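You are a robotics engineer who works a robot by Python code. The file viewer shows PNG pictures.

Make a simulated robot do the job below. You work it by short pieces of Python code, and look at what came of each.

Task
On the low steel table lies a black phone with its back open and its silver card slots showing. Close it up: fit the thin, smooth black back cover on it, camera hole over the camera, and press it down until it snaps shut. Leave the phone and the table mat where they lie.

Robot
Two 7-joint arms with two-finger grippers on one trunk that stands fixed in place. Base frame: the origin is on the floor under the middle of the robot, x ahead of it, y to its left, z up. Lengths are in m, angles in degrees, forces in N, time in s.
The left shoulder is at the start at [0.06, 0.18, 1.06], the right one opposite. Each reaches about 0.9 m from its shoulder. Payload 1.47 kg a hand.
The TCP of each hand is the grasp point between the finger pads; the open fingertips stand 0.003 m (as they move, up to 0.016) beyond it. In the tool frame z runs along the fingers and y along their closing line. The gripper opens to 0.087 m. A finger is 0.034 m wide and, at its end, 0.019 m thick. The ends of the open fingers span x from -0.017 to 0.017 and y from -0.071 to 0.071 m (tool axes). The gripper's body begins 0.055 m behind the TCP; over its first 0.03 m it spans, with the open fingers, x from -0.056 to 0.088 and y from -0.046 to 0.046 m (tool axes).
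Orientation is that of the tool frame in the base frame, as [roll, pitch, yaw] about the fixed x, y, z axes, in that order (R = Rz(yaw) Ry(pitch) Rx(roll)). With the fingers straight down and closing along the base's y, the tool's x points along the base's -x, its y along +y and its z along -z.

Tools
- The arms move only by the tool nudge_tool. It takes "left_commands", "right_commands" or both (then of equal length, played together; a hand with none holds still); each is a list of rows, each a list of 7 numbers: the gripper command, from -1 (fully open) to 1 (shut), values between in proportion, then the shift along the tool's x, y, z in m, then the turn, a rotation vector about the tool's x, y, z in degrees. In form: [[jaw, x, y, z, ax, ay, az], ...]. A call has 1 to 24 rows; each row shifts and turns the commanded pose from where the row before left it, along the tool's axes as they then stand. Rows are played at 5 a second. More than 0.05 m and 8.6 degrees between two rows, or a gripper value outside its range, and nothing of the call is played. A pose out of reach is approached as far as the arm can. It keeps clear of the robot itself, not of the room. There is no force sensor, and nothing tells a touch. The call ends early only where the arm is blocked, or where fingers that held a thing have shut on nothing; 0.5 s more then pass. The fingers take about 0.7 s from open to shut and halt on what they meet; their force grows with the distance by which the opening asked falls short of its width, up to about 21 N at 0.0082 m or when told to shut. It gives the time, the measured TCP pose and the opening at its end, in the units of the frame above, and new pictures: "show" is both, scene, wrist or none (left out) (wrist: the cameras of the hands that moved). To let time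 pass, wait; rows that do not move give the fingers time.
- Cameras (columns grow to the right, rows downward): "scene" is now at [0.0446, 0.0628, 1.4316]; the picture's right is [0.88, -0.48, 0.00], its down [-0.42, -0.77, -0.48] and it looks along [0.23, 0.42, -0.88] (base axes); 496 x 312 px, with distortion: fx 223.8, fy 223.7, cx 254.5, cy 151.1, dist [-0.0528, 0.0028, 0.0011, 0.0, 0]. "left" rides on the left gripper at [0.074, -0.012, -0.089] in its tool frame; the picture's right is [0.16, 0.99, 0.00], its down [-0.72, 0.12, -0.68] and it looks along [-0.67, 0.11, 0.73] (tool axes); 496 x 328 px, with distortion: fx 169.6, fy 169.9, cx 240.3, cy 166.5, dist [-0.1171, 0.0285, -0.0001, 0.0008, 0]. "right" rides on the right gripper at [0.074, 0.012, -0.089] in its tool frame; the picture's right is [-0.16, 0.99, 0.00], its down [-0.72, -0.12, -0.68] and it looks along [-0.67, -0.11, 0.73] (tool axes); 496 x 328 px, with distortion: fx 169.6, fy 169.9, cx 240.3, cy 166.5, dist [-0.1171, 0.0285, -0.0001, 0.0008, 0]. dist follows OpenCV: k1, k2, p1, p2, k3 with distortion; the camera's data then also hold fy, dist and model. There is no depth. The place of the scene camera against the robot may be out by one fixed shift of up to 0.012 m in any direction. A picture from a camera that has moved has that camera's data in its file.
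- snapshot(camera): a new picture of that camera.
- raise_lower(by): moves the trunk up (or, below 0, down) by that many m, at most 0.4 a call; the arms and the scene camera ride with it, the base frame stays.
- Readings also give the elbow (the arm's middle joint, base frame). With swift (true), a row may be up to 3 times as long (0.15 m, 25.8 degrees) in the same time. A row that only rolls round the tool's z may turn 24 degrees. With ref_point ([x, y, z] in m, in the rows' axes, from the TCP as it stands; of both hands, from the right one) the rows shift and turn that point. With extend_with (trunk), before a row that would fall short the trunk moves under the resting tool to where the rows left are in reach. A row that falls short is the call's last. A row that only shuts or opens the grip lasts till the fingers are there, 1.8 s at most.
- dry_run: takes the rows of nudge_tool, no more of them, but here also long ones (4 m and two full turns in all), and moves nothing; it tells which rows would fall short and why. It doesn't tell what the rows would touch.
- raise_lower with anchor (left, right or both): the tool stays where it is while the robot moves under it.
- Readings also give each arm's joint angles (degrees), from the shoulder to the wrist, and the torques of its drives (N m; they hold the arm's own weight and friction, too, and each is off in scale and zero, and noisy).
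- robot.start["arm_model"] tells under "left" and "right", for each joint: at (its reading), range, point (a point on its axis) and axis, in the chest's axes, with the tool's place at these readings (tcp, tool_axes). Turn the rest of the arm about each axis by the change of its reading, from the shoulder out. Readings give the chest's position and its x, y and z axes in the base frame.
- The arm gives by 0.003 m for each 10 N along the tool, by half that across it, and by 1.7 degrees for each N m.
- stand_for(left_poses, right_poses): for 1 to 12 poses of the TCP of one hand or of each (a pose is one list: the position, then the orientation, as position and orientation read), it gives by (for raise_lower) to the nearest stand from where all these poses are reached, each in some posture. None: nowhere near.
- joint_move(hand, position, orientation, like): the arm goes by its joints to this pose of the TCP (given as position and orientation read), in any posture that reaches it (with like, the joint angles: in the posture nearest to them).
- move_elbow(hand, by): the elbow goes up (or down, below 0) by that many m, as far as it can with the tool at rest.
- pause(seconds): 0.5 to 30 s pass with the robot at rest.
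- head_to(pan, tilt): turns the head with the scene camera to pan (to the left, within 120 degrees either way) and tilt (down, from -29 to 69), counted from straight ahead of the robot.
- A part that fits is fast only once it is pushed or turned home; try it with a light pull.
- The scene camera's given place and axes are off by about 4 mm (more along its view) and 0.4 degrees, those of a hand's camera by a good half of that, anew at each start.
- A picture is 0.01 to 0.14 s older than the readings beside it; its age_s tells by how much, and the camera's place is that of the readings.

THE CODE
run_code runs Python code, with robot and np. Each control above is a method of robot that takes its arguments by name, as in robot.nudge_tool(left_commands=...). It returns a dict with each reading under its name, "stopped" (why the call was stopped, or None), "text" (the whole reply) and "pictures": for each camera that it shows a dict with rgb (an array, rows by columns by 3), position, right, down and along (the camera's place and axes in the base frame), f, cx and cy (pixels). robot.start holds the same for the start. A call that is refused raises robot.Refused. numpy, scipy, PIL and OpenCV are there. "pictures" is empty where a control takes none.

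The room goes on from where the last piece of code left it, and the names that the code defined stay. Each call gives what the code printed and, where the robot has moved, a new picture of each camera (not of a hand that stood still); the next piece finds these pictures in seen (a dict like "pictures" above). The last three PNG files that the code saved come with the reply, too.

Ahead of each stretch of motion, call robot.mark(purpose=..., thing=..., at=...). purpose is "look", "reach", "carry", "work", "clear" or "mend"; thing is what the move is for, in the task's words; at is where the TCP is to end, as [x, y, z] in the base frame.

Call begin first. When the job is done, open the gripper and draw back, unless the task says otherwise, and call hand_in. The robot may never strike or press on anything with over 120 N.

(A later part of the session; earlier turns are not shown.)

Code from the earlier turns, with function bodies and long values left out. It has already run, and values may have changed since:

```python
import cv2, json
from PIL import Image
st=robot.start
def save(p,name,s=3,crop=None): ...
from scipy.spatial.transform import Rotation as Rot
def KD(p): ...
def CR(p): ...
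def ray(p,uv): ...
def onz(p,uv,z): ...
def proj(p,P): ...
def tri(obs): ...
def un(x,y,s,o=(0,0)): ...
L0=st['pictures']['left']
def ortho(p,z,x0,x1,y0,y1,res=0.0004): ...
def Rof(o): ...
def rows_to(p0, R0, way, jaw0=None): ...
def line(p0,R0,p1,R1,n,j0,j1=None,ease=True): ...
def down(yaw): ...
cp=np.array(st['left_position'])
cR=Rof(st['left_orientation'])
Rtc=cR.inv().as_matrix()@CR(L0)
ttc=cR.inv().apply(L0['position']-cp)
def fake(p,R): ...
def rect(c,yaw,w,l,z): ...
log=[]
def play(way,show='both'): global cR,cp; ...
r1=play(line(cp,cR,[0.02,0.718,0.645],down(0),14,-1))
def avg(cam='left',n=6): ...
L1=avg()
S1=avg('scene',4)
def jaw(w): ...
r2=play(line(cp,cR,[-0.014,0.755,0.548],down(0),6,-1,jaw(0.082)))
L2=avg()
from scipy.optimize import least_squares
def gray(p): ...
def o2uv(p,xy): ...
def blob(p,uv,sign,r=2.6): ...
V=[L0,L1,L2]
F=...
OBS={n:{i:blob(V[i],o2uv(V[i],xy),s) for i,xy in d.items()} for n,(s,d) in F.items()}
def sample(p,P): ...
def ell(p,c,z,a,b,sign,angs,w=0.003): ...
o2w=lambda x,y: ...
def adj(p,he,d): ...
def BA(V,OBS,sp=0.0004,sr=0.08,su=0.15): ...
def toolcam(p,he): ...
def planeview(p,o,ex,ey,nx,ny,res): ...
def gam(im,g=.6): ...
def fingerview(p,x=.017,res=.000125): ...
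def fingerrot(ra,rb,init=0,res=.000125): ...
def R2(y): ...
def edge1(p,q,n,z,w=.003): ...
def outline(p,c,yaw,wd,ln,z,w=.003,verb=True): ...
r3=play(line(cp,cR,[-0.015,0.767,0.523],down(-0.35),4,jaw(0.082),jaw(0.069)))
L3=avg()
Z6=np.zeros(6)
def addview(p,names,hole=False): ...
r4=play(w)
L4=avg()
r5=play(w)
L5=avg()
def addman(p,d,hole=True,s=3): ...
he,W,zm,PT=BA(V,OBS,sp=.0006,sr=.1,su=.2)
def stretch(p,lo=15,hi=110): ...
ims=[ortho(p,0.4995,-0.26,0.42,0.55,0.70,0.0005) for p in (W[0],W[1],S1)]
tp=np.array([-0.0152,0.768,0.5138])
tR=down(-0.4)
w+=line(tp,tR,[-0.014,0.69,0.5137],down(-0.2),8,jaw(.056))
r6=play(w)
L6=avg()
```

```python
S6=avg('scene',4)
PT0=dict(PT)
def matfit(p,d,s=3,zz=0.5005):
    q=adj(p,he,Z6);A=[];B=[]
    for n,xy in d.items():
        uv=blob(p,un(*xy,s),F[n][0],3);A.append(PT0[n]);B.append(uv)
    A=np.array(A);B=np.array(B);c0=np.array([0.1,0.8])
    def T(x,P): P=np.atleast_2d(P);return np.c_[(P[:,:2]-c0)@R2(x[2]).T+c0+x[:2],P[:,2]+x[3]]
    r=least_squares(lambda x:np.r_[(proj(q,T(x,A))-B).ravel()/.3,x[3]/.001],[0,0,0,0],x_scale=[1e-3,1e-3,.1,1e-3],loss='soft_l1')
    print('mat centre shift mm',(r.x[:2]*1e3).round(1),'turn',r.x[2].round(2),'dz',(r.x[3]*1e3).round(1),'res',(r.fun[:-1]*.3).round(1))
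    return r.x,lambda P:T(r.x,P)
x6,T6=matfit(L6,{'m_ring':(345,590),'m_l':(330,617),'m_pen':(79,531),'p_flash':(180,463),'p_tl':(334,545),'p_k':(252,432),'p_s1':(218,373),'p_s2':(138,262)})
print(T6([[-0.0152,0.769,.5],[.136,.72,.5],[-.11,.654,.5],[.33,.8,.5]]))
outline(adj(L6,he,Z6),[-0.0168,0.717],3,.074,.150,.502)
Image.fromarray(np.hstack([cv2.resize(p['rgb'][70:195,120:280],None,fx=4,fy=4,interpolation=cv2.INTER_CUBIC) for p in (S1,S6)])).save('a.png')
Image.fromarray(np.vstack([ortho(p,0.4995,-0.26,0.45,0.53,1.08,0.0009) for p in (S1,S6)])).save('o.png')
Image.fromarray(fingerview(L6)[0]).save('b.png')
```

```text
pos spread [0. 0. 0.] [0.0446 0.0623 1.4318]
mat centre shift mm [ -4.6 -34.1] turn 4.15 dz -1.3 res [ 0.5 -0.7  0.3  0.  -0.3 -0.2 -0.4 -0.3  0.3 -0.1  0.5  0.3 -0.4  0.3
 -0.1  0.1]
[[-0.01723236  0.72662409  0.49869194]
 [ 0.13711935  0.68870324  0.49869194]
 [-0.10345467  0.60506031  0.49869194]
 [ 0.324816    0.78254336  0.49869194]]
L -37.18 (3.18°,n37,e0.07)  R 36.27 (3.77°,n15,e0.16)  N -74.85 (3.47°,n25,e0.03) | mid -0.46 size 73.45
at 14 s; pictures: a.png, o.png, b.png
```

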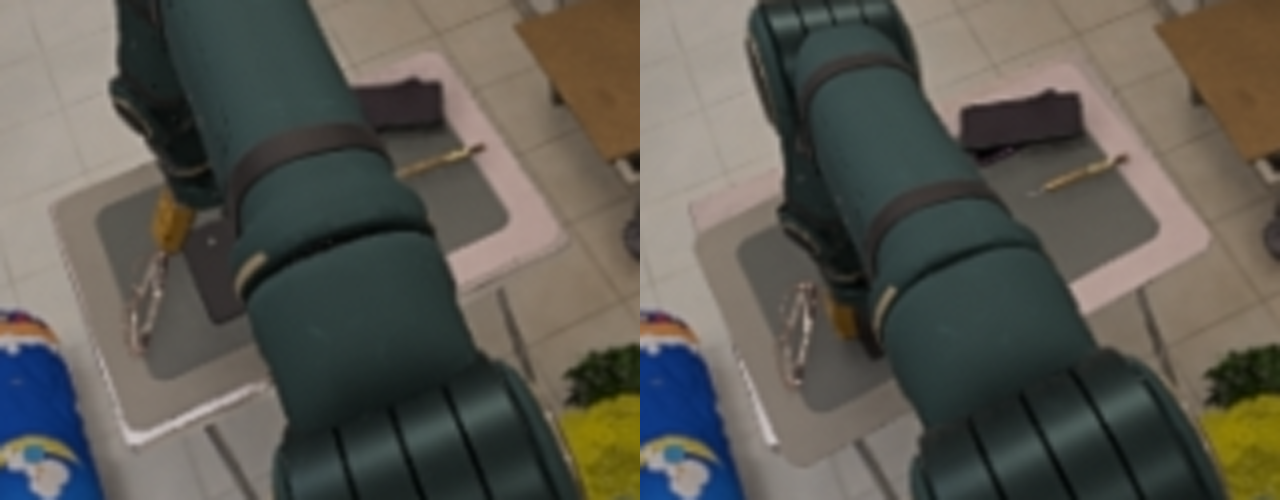

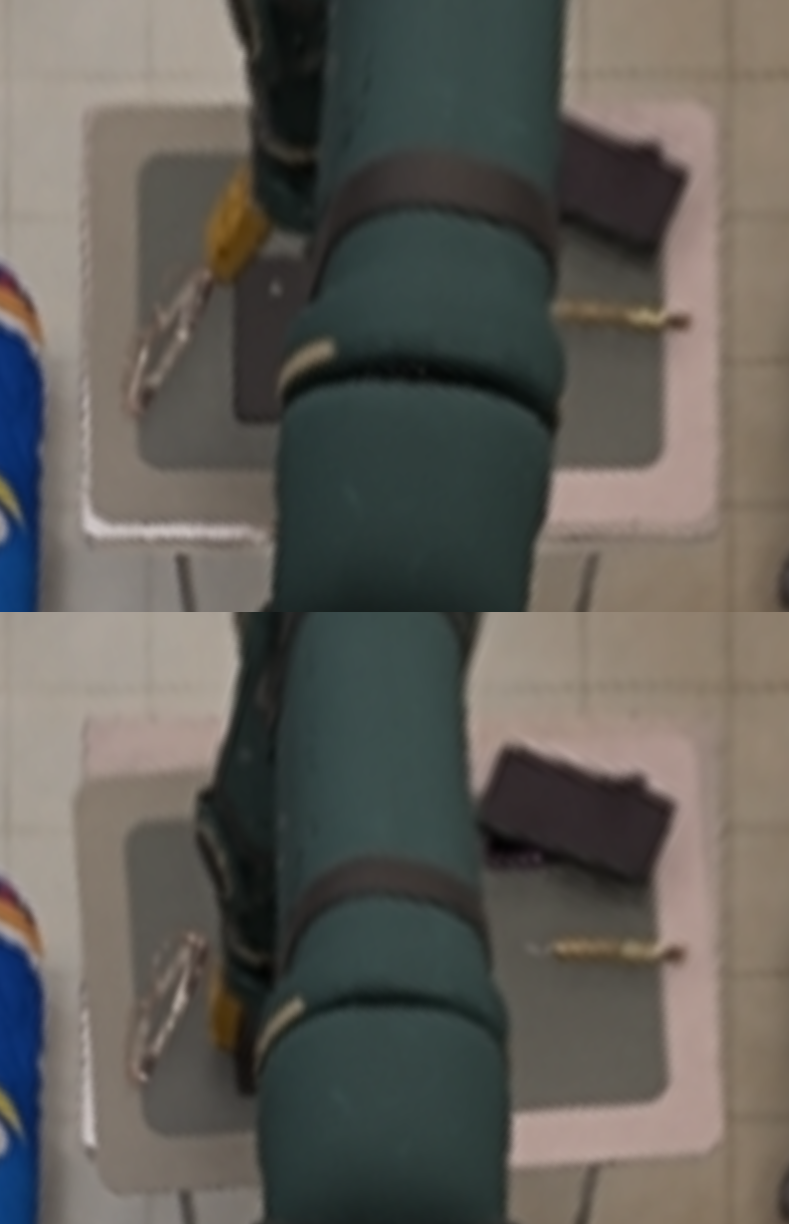

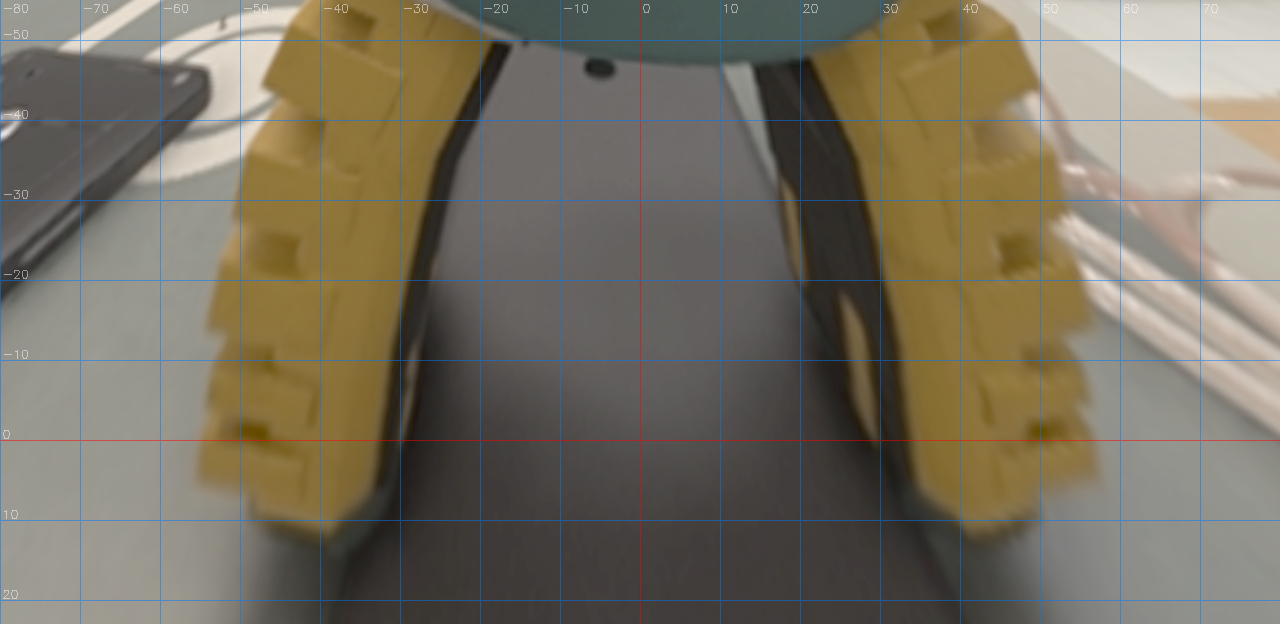

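```python
AM=st['arm_model']['left']
def fk(q):
    P=np.array(AM['point'],float);A=np.array(AM['axis'],float);t=np.array(AM['tcp'],float)
    for i in range(7):
        R=Rot.from_rotvec(A[i]/np.linalg.norm(A[i])*np.radians(q[i]-AM['at'][i]))
        if i<6: P[i+1:]=R.apply(P[i+1:]-P[i])+P[i];A[i+1:]=R.apply(A[i+1:])
        t=R.apply(t-P[i])+P[i]
    return P,A,t
def gravcols(q):
    P,A,t=fk(q);g=np.array([0,0,9.81]);cols=[]
    for pt,n in [(P[3],3),(P[5],5),(t,7)]:
        cols.append([A[i]@np.cross(pt-P[i],g) if i<n else 0 for i in range(7)])
    return np.array(cols).T
free=[st,r1,r2,r3,r5]
sig=np.array([.5,.7,.25,.3,.07,.08,.03])
def fitg():
    global gm
    M=np.vstack([np.c_[gravcols(r['left_joint angles']),np.eye(7)]/sig[:,None] for r in free]);y=np.concatenate([np.array(r['left_joint torques'])/sig for r in free])
    gm=np.linalg.lstsq(np.vstack([M,np.c_[np.zeros((7,3)),np.diag(1/(2*sig))]]),np.r_[y,np.zeros(7)],rcond=None)[0];print(gm.round(2))
fitg()
def force(r):
    q=r['left_joint angles'];P,A,t=fk(q);t=t-[0,0,.013]
    d=np.array(r['left_joint torques'])-np.c_[gravcols(q),np.eye(7)]@gm
    J=np.array([np.r_[np.cross(A[i],t-P[i]),A[i]] for i in range(7)])
    f=np.linalg.lstsq(np.vstack([J/sig[:,None],np.c_[np.zeros((3,3)),np.eye(3)/.08]]),np.r_[-d/sig,0,0,0],rcond=None)[0]
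    print('force on hand',f[:3].round(1),'moment',f[3:].round(2),'dtau',d.round(2));return f
for r in free+[r4,r6]: force(r)
save(stretch(L6,5,120),'a.png',7,(150,55,335,215))
```

```text
[ 1.87  8.66 -6.68  0.91 -0.52  0.67 -0.98  0.14  0.17  0.02]
force on hand [ 0.6  0.1 -0.2] moment [-0.    0.    0.01] dtau [ 0.11 -0.09 -0.35  0.05  0.02  0.01 -0.01]
force on hand [-0.1 -0.1 -0.3] moment [ 0.02 -0.03 -0.03] dtau [-0.44  0.18  0.01 -0.26 -0.04  0.01  0.05]
force on hand [-0.3  0.2 -0.3] moment [-0.01  0.02  0.02] dtau [ 0.14 -0.42  0.24  0.11  0.05  0.05 -0.02]
force on hand [-0.  -0.2  0.6] moment [-0.01  0.01  0.01] dtau [ 0.09 -0.31  0.17  0.25  0.02 -0.06 -0.01]
force on hand [ 0.   0.  -0.2] moment [ 0.02  0.   -0.01] dtau [ 0.33  0.51  0.1  -0.39 -0.02  0.04  0.02]
force on hand [ 0.2 -2.3  5.5] moment [-0.    0.02  0.04] dtau [ 0.13  1.9   0.27  0.33  0.08 -0.46 -0.05]
force on hand [0.2 4.9 5.6] moment [ 0.01 -0.02 -0.  ] dtau [ 0.09  5.75  0.34  3.18 -0.3   0.84  0.02]
at 14 s; pictures: a.png
```

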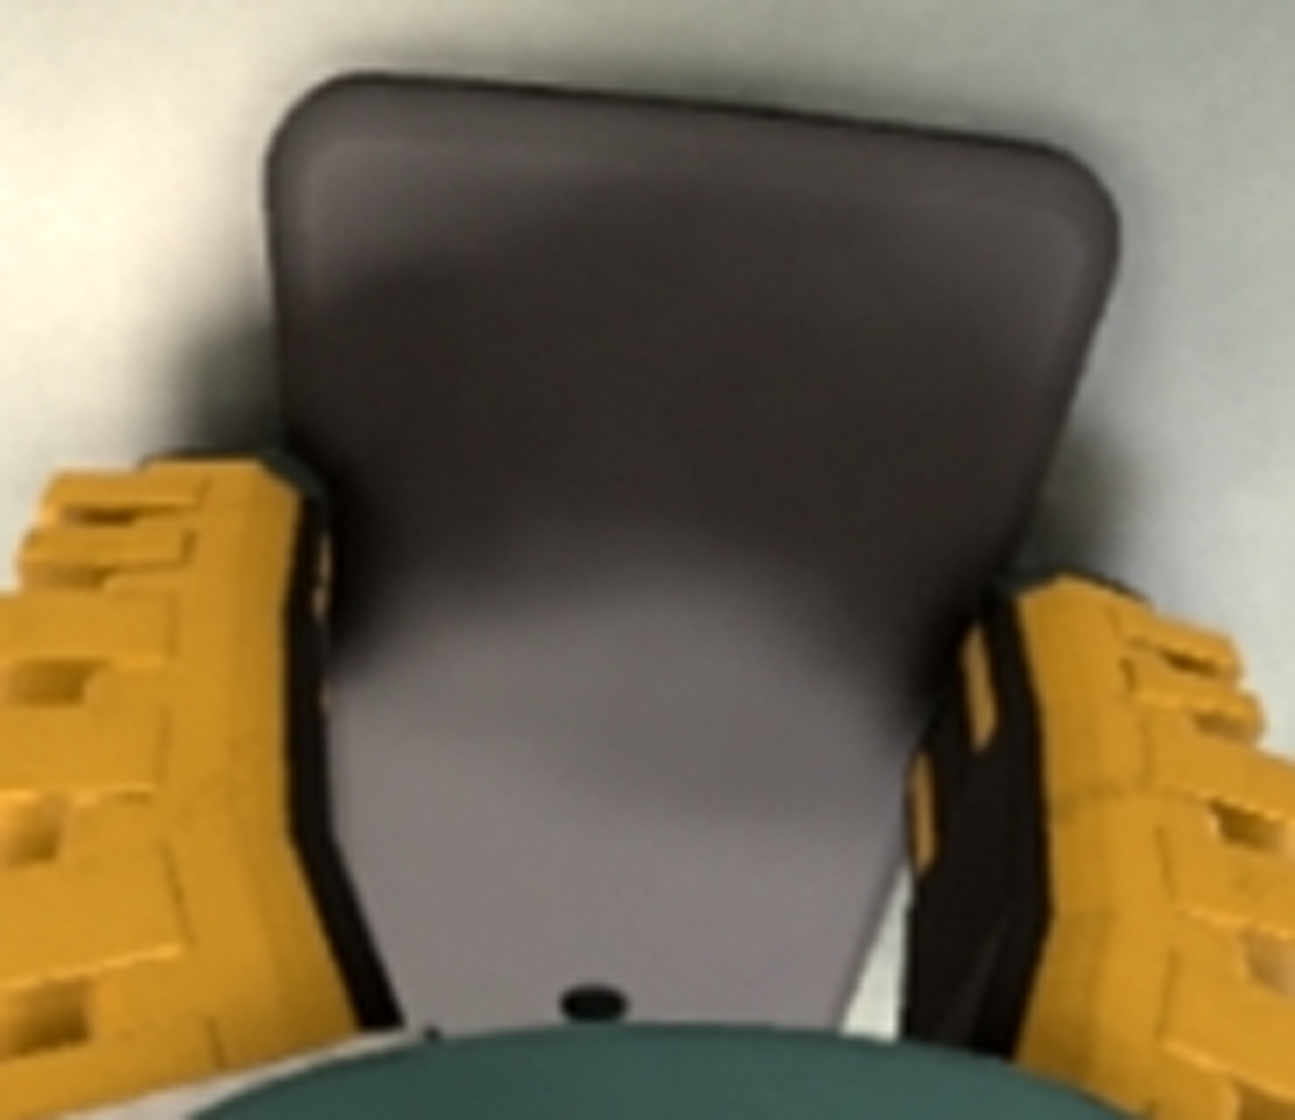

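```python
def fitg():
    global gm
    M=np.vstack([np.c_[gravcols(r['left_joint angles']),np.eye(7)]/sig[:,None] for r in free]);y=np.concatenate([np.array(r['left_joint torques'])/sig for r in free])
    pr=np.zeros((1,10));pr[0,2]=1/.2
    gm=np.linalg.lstsq(np.vstack([M,np.c_[np.zeros((7,3)),np.diag(1/(2*sig))],pr]),np.r_[y,np.zeros(7),.3/.2],rcond=None)[0];print(gm.round(2))
fitg()
for r in free+[r4,r6]: force(r)
J=jaw(.03);tR=down(3.4)
w=[(np.array([-0.014,0.695,0.521]),cR,jaw(.056)),(np.array([-0.014,0.699,0.528]),down(0),J),(np.array([-0.0145,0.710,0.533]),down(.4),J),(np.array([-0.015,0.728,0.536]),down(1),J),
(np.array([-0.016,0.750,0.537]),down(1.6),J),(np.array([-0.018,0.774,0.536]),down(2.3),J),(np.array([-0.020,0.795,0.533]),down(3),J),(np.array([-0.022,0.809,0.528]),tR,J),(np.array([-0.0228,0.814,0.523]),tR,J),(np.array([-0.0228,0.8145,0.5185]),tR,J)]
print(robot.dry_run(left_commands=rows_to(cp,cR,w))['text'])
```

```text
[ 1.84  1.72  0.29  0.91 -0.52  0.67 -0.97  0.13  0.15  0.02]
force on hand [ 0.6  0.1 -0.2] moment [-0.    0.    0.01] dtau [ 0.11 -0.1  -0.35  0.04  0.03  0.02 -0.01]
force on hand [-0.2  0.1 -0.4] moment [ 0.02 -0.03 -0.03] dtau [-0.44  0.22  0.02 -0.21 -0.05  0.06  0.05]
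force on hand [-0.3 -0.2  0.1] moment [-0.01  0.02  0.02] dtau [ 0.14 -0.5   0.24  0.03  0.07 -0.04 -0.02]
force on hand [-0.  -0.4  0.8] moment [-0.01  0.01  0.01] dtau [ 0.09 -0.34  0.18  0.22  0.04 -0.1  -0.01]
force on hand [ 0.   0.3 -0.4] moment [ 0.02 -0.   -0.01] dtau [ 0.33  0.59  0.08 -0.32 -0.05  0.1   0.02]
force on hand [ 0.2 -2.2  5.4] moment [-0.    0.03  0.04] dtau [ 0.13  1.93  0.28  0.35  0.08 -0.43 -0.05]
force on hand [0.  5.5 4.9] moment [ 0.02 -0.02 -0.  ] dtau [ 0.07  5.88  0.39  3.3  -0.31  0.98  0.02]
left hand would fall short: row 8, 9, 10 (row 8: the arm is stretched; short by 0.017 m and 0.0 degrees; no clear posture reaches the last pose from here; with extend_with the robot looks for a place from which the rows are in reach)
at 14 s; pictures: scene
```

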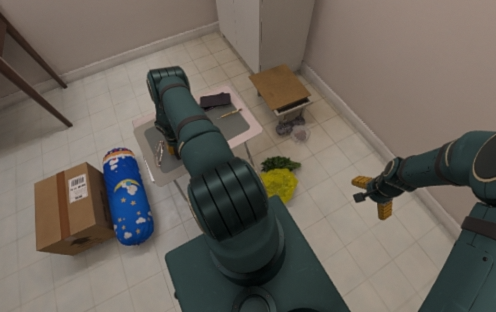

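```python
robot.mark(purpose='mend',thing='back cover',at=[-0.0228,0.8145,0.517])
r7a=play(w[:5],show='none')
rr=robot.raise_lower(by=-0.055,anchor='left');print(rr['text'])
d=robot.dry_run(left_commands=rows_to(cp,cR,w[5:]))['text'];print(d)
if 'every row' in d and np.linalg.norm(np.array(rr['left_position'])-cp)<0.003:
    w[-1]=(np.array([-0.0228,0.8145,0.5195]),tR,J)
    r7=play(w[5:]);force(r7)
    L7=avg();save(L7,'l.png',3);Image.fromarray(fingerview(L7)[0]).save('b.png')
```

```text
cmd [-0.016  0.75   0.537] [180.    0.  -88.4] stopped stopped in row 5 (left hand): the held thing left the tool; the commanded pose is now the measured one
  time 14.9
  left_position [-0.0155, 0.7323, 0.5353]
  left_orientation [-180.0, -0.5, -88.9]
  left_width 0.0325
  left_joint angles [88.6, 74.6, -17.8, 57.2, 33.3, 32.9, -25.2]
  left_joint torques [1.43, -17.43, -1.3, -4.7, 0.05, 0.22, 0.08]
  chest position [0.0307, -0.0001, 1.0608]
time: 16.5
left_position: [-0.016, 0.7334, 0.5359]
left_orientation: [-180.0, -0.2, -89.0]
left_width: 0.0325
left_joint angles: [87.5, 65.4, -17.8, 67.6, 33.6, 31.9, -27.6]
left_joint torques: [1.3, -17.8, -1.24, -4.88, 0.05, 0.2, 0.07]
left_elbow: [0.0633, 0.5467, 1.0008]
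right_position: [0.4591, 0.0687, 0.688]
right_orientation: [179.9, 0.0, -179.9]
right_width: 0.0867
right_joint angles: [-40.3, 67.0, -17.8, 104.8, -1.9, 20.1, 33.3]
right_joint torques: [-6.58, -29.31, 0.75, -6.32, 0.06, -0.25, -0.02]
right_elbow: [0.3352, -0.0119, 1.1833]
trunk travel left (down, up): [-0.005, 0.225]
chest position: [0.03, 0.0007, 1.0061]
chest axes: [[1.0, 0.0, 0.0], [0.0, 1.0, 0.0], [0.0, 0.0, 1.0]]
head pan, tilt: [61.1, 61.2]
every row is in reach
at 17 s; pictures: scene, right, left
```

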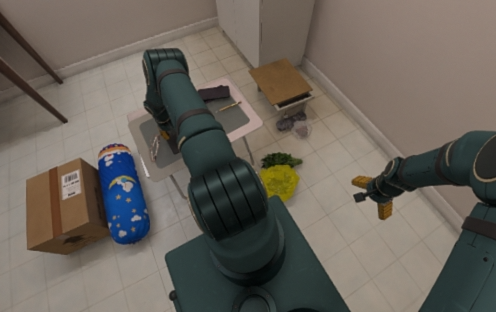

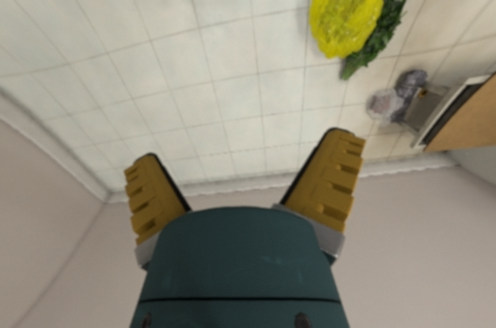

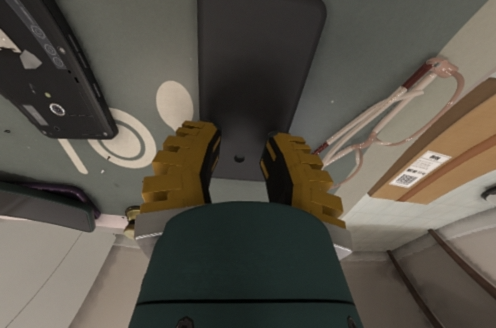

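```python
free+= [r7a,rr];fitg()
cp=np.array([-0.0157,0.7328,0.5356]);cR=Rof([180,-0.35,-88.95])
L7=avg();q=adj(L7,he,Z6)
def tcp_of(p):
    Rt=CR(p)@Rtc.T;return (p['position']-Rt@np.array([.074,-.0118,-.089])).round(4),Rot.from_matrix(Rt).as_euler('xyz',degrees=True).round(2)
print(tcp_of(L7))
outline(q,[-0.0173,0.7172],3.4,.074,.150,.502)
save(L7,'l.png',3);Image.fromarray(fingerview(L7)[0]).save('b.png')
```

```text
[ 1.81  1.71  0.29  0.9  -0.59  0.68 -1.05  0.11  0.17  0.04]
pos spread [0. 0. 0.] [-0.0035  0.6606  0.6258]
(array([-0.0165,  0.734 ,  0.5365]), array([-179.94,   -0.26,  -89.03]))
L -37.79 (3.14°,n46,e0.06)  R 36.53 (3.23°,n36,e0.06)  F 76.13 (3.65°,n25,e0.04) | mid -0.63 size 74.32
at 17 s; pictures: l.png, b.png
```

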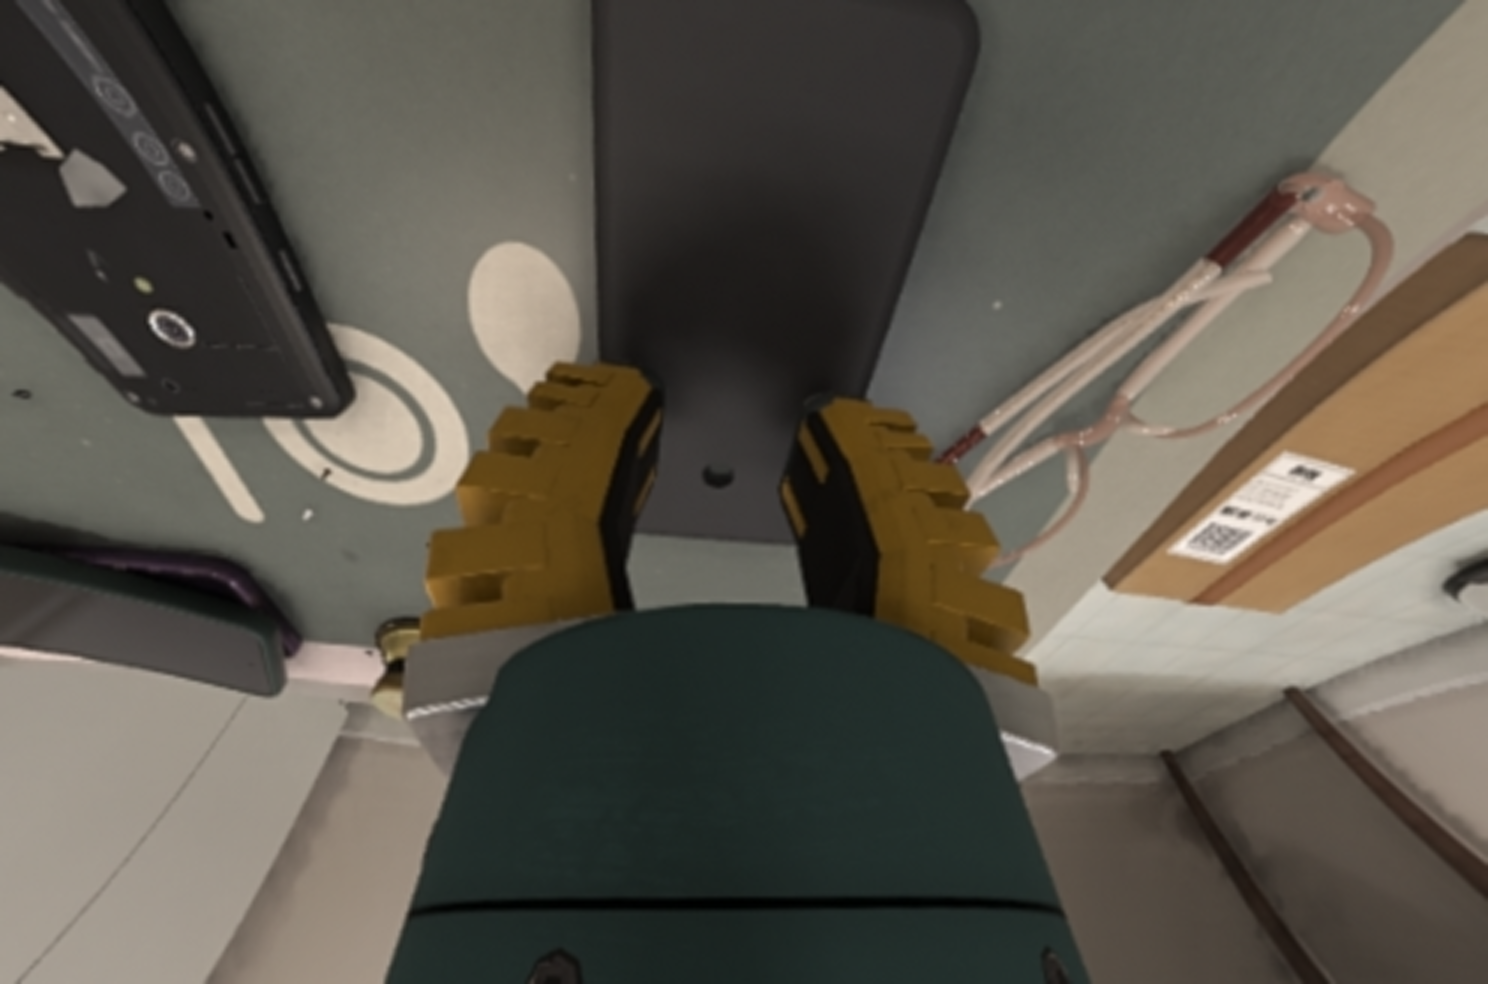

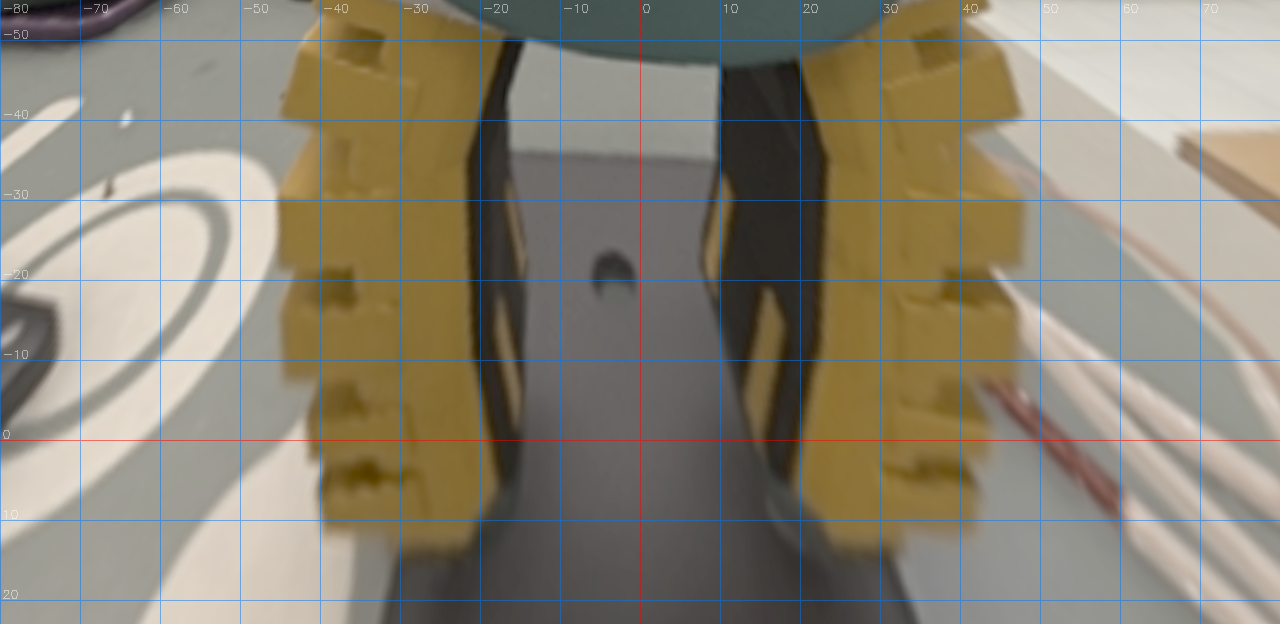

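```python
robot.mark(purpose='mend',thing='back cover',at=[-0.0228,0.8145,0.518])
w=[(np.array([-0.0165,0.745,0.535]),down(1.4),J),(np.array([-0.018,0.768,0.534]),down(2.1),J),(np.array([-0.020,0.793,0.531]),down(2.8),J),(np.array([-0.022,0.809,0.527]),down(3.2),J),(np.array([-0.0228,0.8145,0.5225]),down(3.2),J),(np.array([-0.0228,0.8145,0.5185]),down(3.2),J)]
r8=play(w);force(r8)
L8=avg();q=adj(L8,he,Z6);print(tcp_of(L8))
outline(q,[-0.0179,0.7178],3.2,.074,.150,.502)
save(L8,'l.png',3);Image.fromarray(fingerview(L8)[0]).save('b.png')
```

```text
cmd [-0.0228  0.8145  0.5185] [180.    0.  -86.8] stopped None
  time 18.6
  left_position [-0.0223, 0.8124, 0.5193]
  left_orientation [179.8, 0.0, -86.6]
  left_width 0.0325
  left_joint angles [95.2, 92.0, -28.2, 6.7, 31.6, 62.2, -5.9]
  left_joint torques [1.69, -19.02, -0.18, -6.4, 0.13, 0.1, 0.04]
  chest position [0.03, 0.0007, 1.0057]
force on hand [ 0.  -0.3  0.1] moment [ 0. -0. -0.] dtau [-0.07 -0.16 -0.2  -0.04  0.02 -0.07  0.  ]
pos spread [0. 0. 0.] [-0.0066  0.7403  0.6065]
(array([-0.0228,  0.8135,  0.5175]), array([ 1.7994e+02, -2.0000e-02, -8.6650e+01]))
L -36.36 (3.12°,n29,e0.03)  R 37.79 (3.27°,n23,e0.03)  F 73.52 (4.23°,n25,e0.09) | mid 0.71 size 74.16
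at 19 s; pictures: scene, left, l.png, b.png
```

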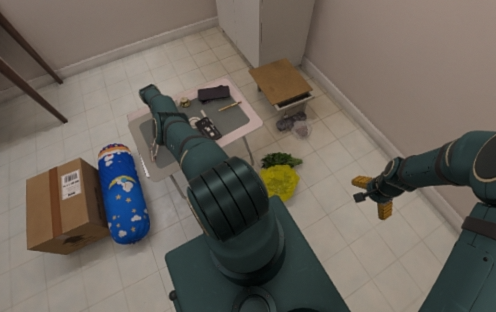

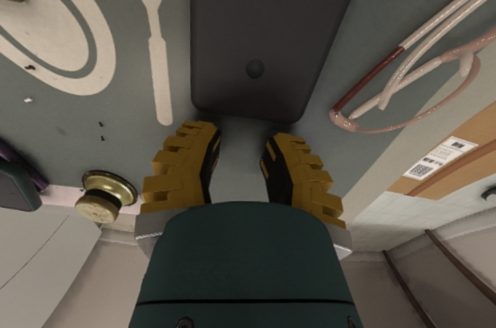

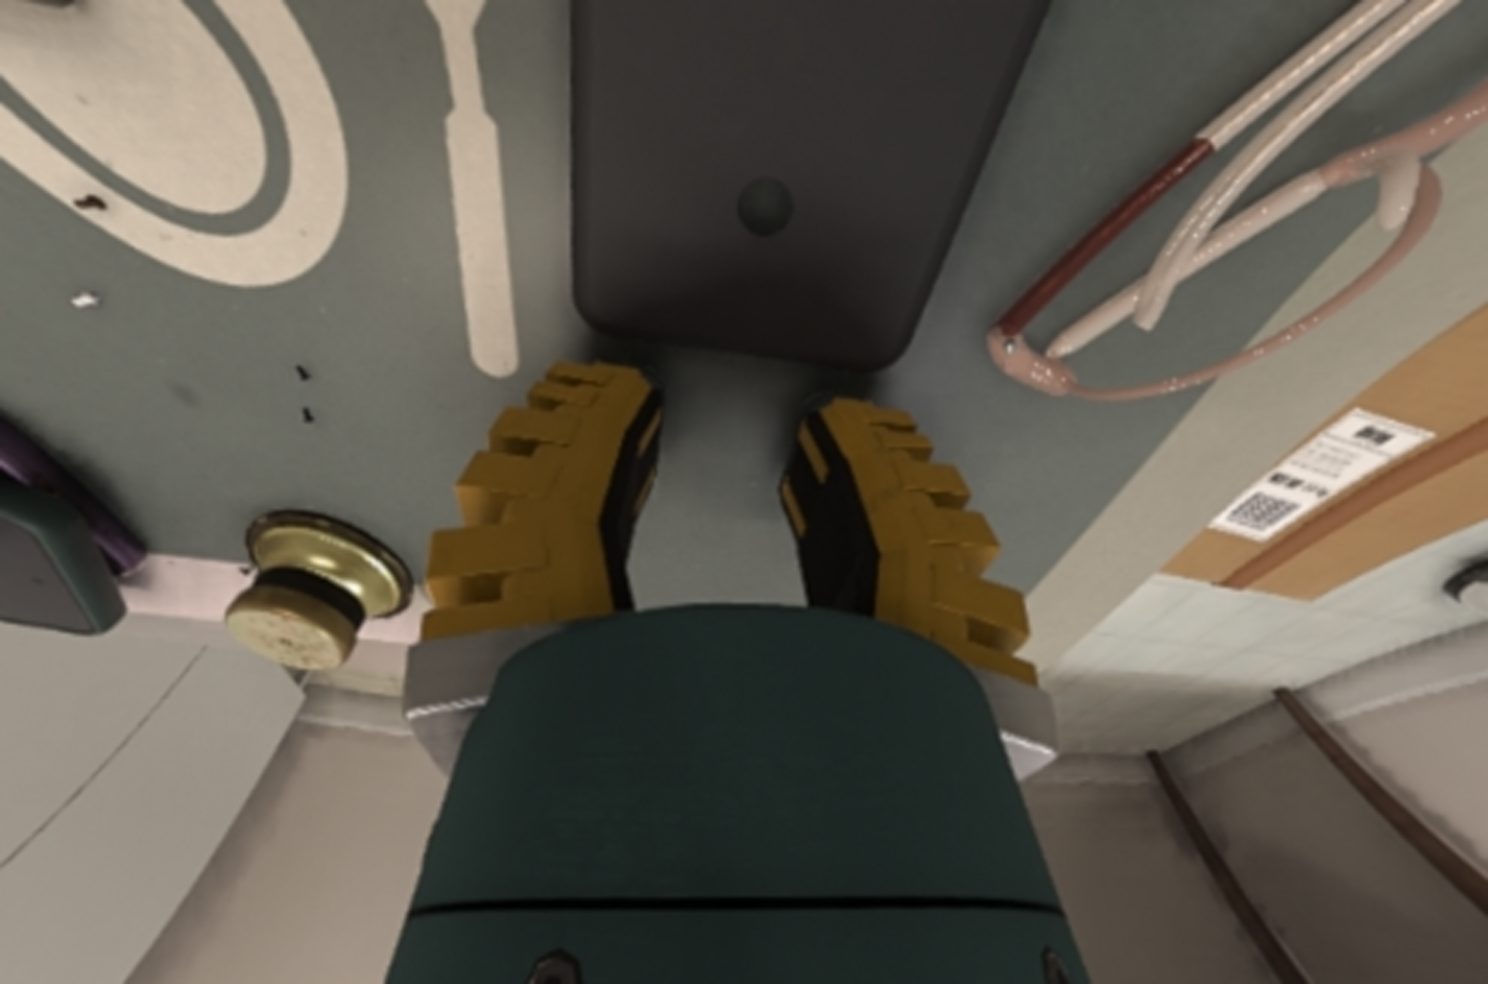

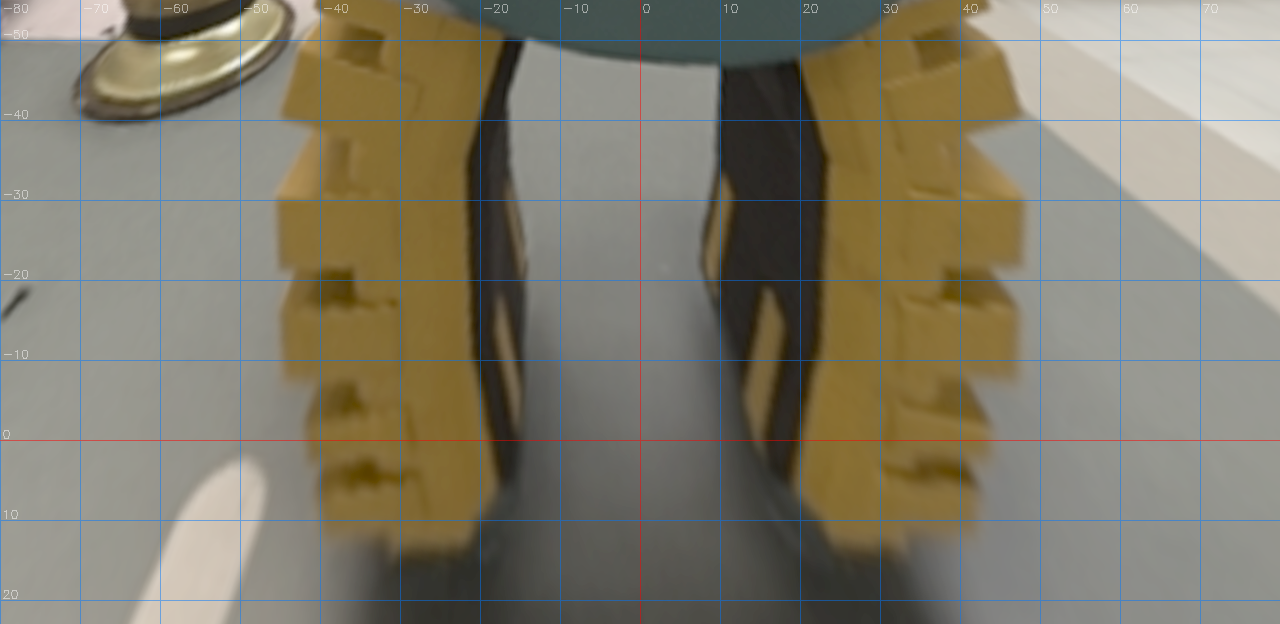

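```python
free.append(r8);fitg()
S8=avg('scene',4)
robot.mark(purpose='mend',thing='back cover',at=[-0.0187,0.741,0.5172])
w=[(np.array([-0.0227,0.8125,0.5174]),cR,J)];w+=line(w[0][0],cR,[-0.0187,0.741,0.5172],cR,9,J)
r9=play(w);force(r9)
L9=avg();q=adj(L9,he,Z6);print(tcp_of(L9))
save(L9,'l.png',3)
Image.fromarray(ortho(q,0.5005,-0.15,0.2,0.6,0.86,0.0003)).save('o.png')
```

```text
[ 1.86  1.69  0.29  0.89 -0.54  0.65 -1.09  0.11  0.16  0.04]
pos spread [0. 0. 0.] [0.0446 0.0627 1.3765]
cmd [-0.0187  0.741   0.5172] [180.    0.  -86.8] stopped None
  time 20.9
  left_position [-0.0189, 0.7413, 0.5203]
  left_orientation [-179.9, 0.1, -86.7]
  left_width 0.0325
  left_joint angles [88.1, 69.0, -18.4, 61.9, 33.6, 33.6, -24.1]
  left_joint torques [1.07, -13.91, -0.77, -2.72, -0.06, 0.74, 0.06]
  chest position [0.03, 0.0004, 1.0061]
force on hand [-0.4  2.9  4.3] moment [ 0.01 -0.02 -0.01] dtau [-0.35  4.16  0.65  2.   -0.17  0.58  0.02]
pos spread [0. 0. 0.] [-0.0022  0.6701  0.6087]
(array([-0.0181,  0.7434,  0.5198]), array([-1.7986e+02,  6.0000e-02, -8.6670e+01]))
at 21 s; pictures: scene, left, l.png, o.png
```

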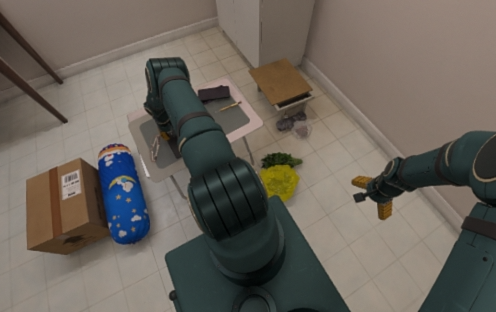

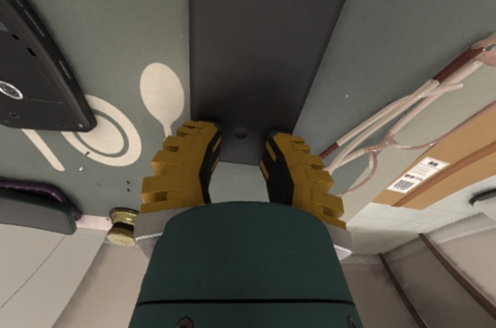

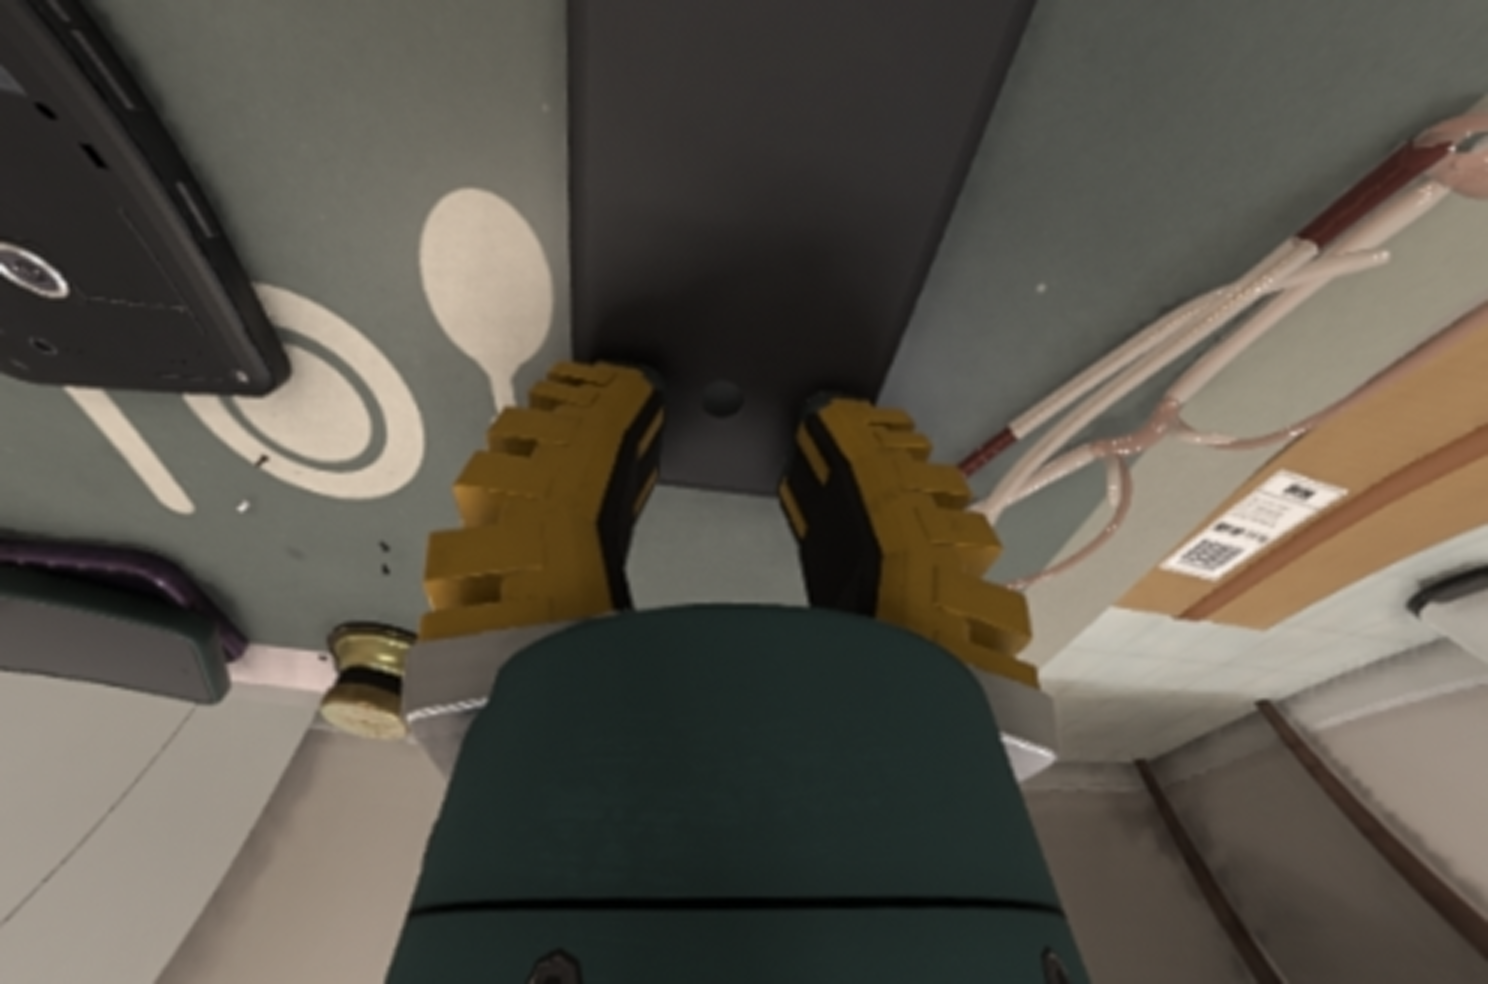

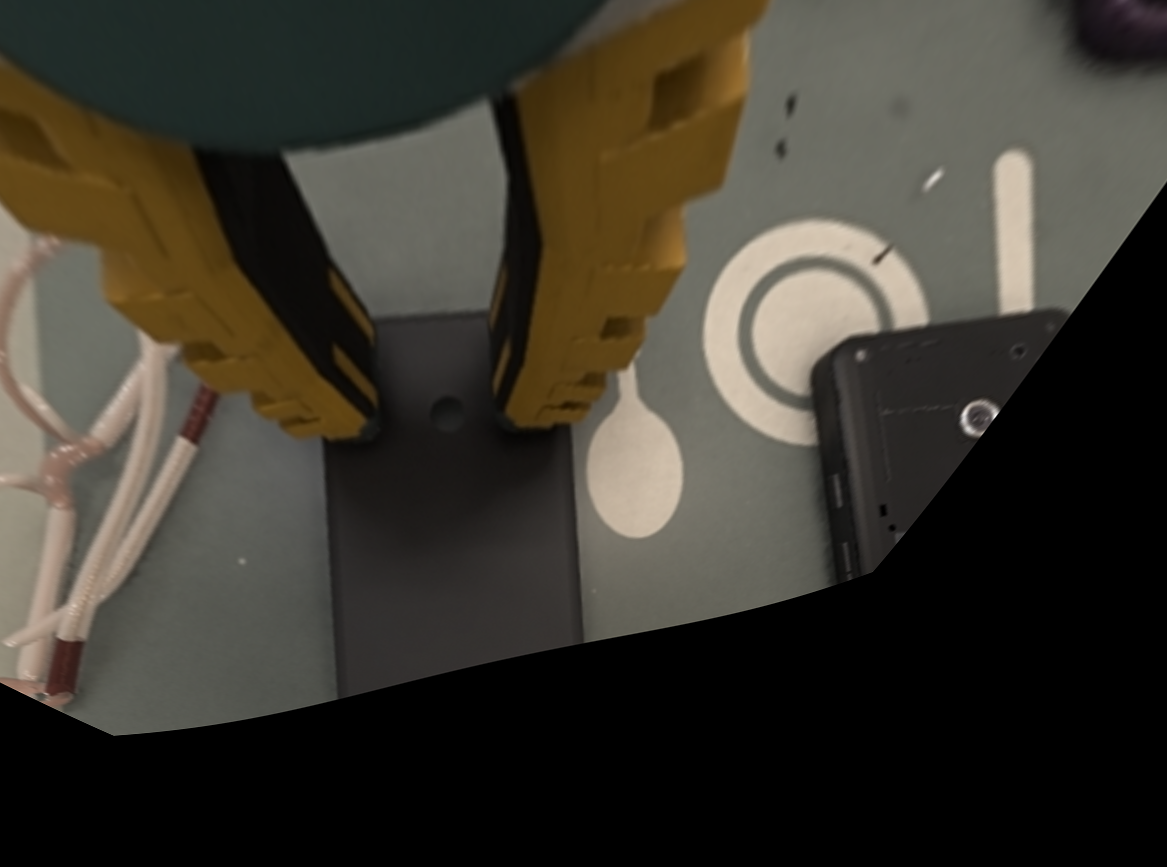

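```python
x9,T9=matfit(L9,{'m_ring':(260,461),'m_l':(243,506),'m_w':(1041,288),'m_a':(386,569),'m_b':(385,547),'m_c':(294,552),'p_tl':(241,376),'p_k':(93,155)})
outline(q,[-0.0155,0.688],3.2,.074,.150,.502)
robot.mark(purpose='mend',thing='back cover',at=[-0.018,0.745,0.5156])
A=np.array
w=[(A([-0.0187,0.744,0.524]),cR,J),(A([-0.0195,0.757,0.527]),cR,J),(A([-0.0205,0.775,0.527]),cR,J),(A([-0.021,0.785,0.524]),cR,J),(A([-0.021,0.786,0.519]),cR,J),(A([-0.021,0.786,0.5158]),cR,J)]
w+=line(w[-1][0],cR,[-0.019,0.748,0.5155],cR,9,J)
r10=play(w);force(r10)
L10=avg();q=adj(L10,he,Z6);print(tcp_of(L10))
save(L10,'l.png',3)
Image.fromarray(ortho(q,0.5005,-0.15,0.2,0.6,0.86,0.0003)).save('o.png')
```

```text
mat centre shift mm [ -3.3 -36.1] turn 4.26 dz -0.7 res [ 0.9 -0.6  0.4 -0.1  0.1  0.3 -0.  -0.1  0.  -0.1  0.1  0.5 -1.1 -0.4
 -0.2  0.3]
L -34.88 (3.30°,n38,e0.04)  R 38.92 (3.41°,n32,e0.04)  F 76.88 (3.76°,n20,e0.10) | mid 2.02 size 73.80 
cmd [-0.019   0.748   0.5155] [180.    0.  -86.8] stopped None
  time 24.3
  left_position [-0.0181, 0.7514, 0.5211]
  left_orientation [-180.0, 0.2, -86.7]
  left_width 0.0325
  left_joint angles [88.2, 70.1, -18.8, 59.1, 32.8, 35.1, -22.7]
  left_joint torques [1.26, -13.48, -0.43, -1.41, -0.08, 1.08, 0.04]
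  chest position [0.03, 0.0004, 1.0061]
force on hand [-0.6  4.9  5.1] moment [-0.01 -0.01 -0.  ] dtau [-0.16  4.73  0.99  3.45 -0.19  0.92  0.  ]
pos spread [0. 0. 0.] [-0.0041  0.677   0.609 ]
(array([-0.0201,  0.7504,  0.5201]), array([ 1.7999e+02,  1.0000e-01, -8.6710e+01]))
at 24 s; pictures: scene, left, l.png, o.png
```

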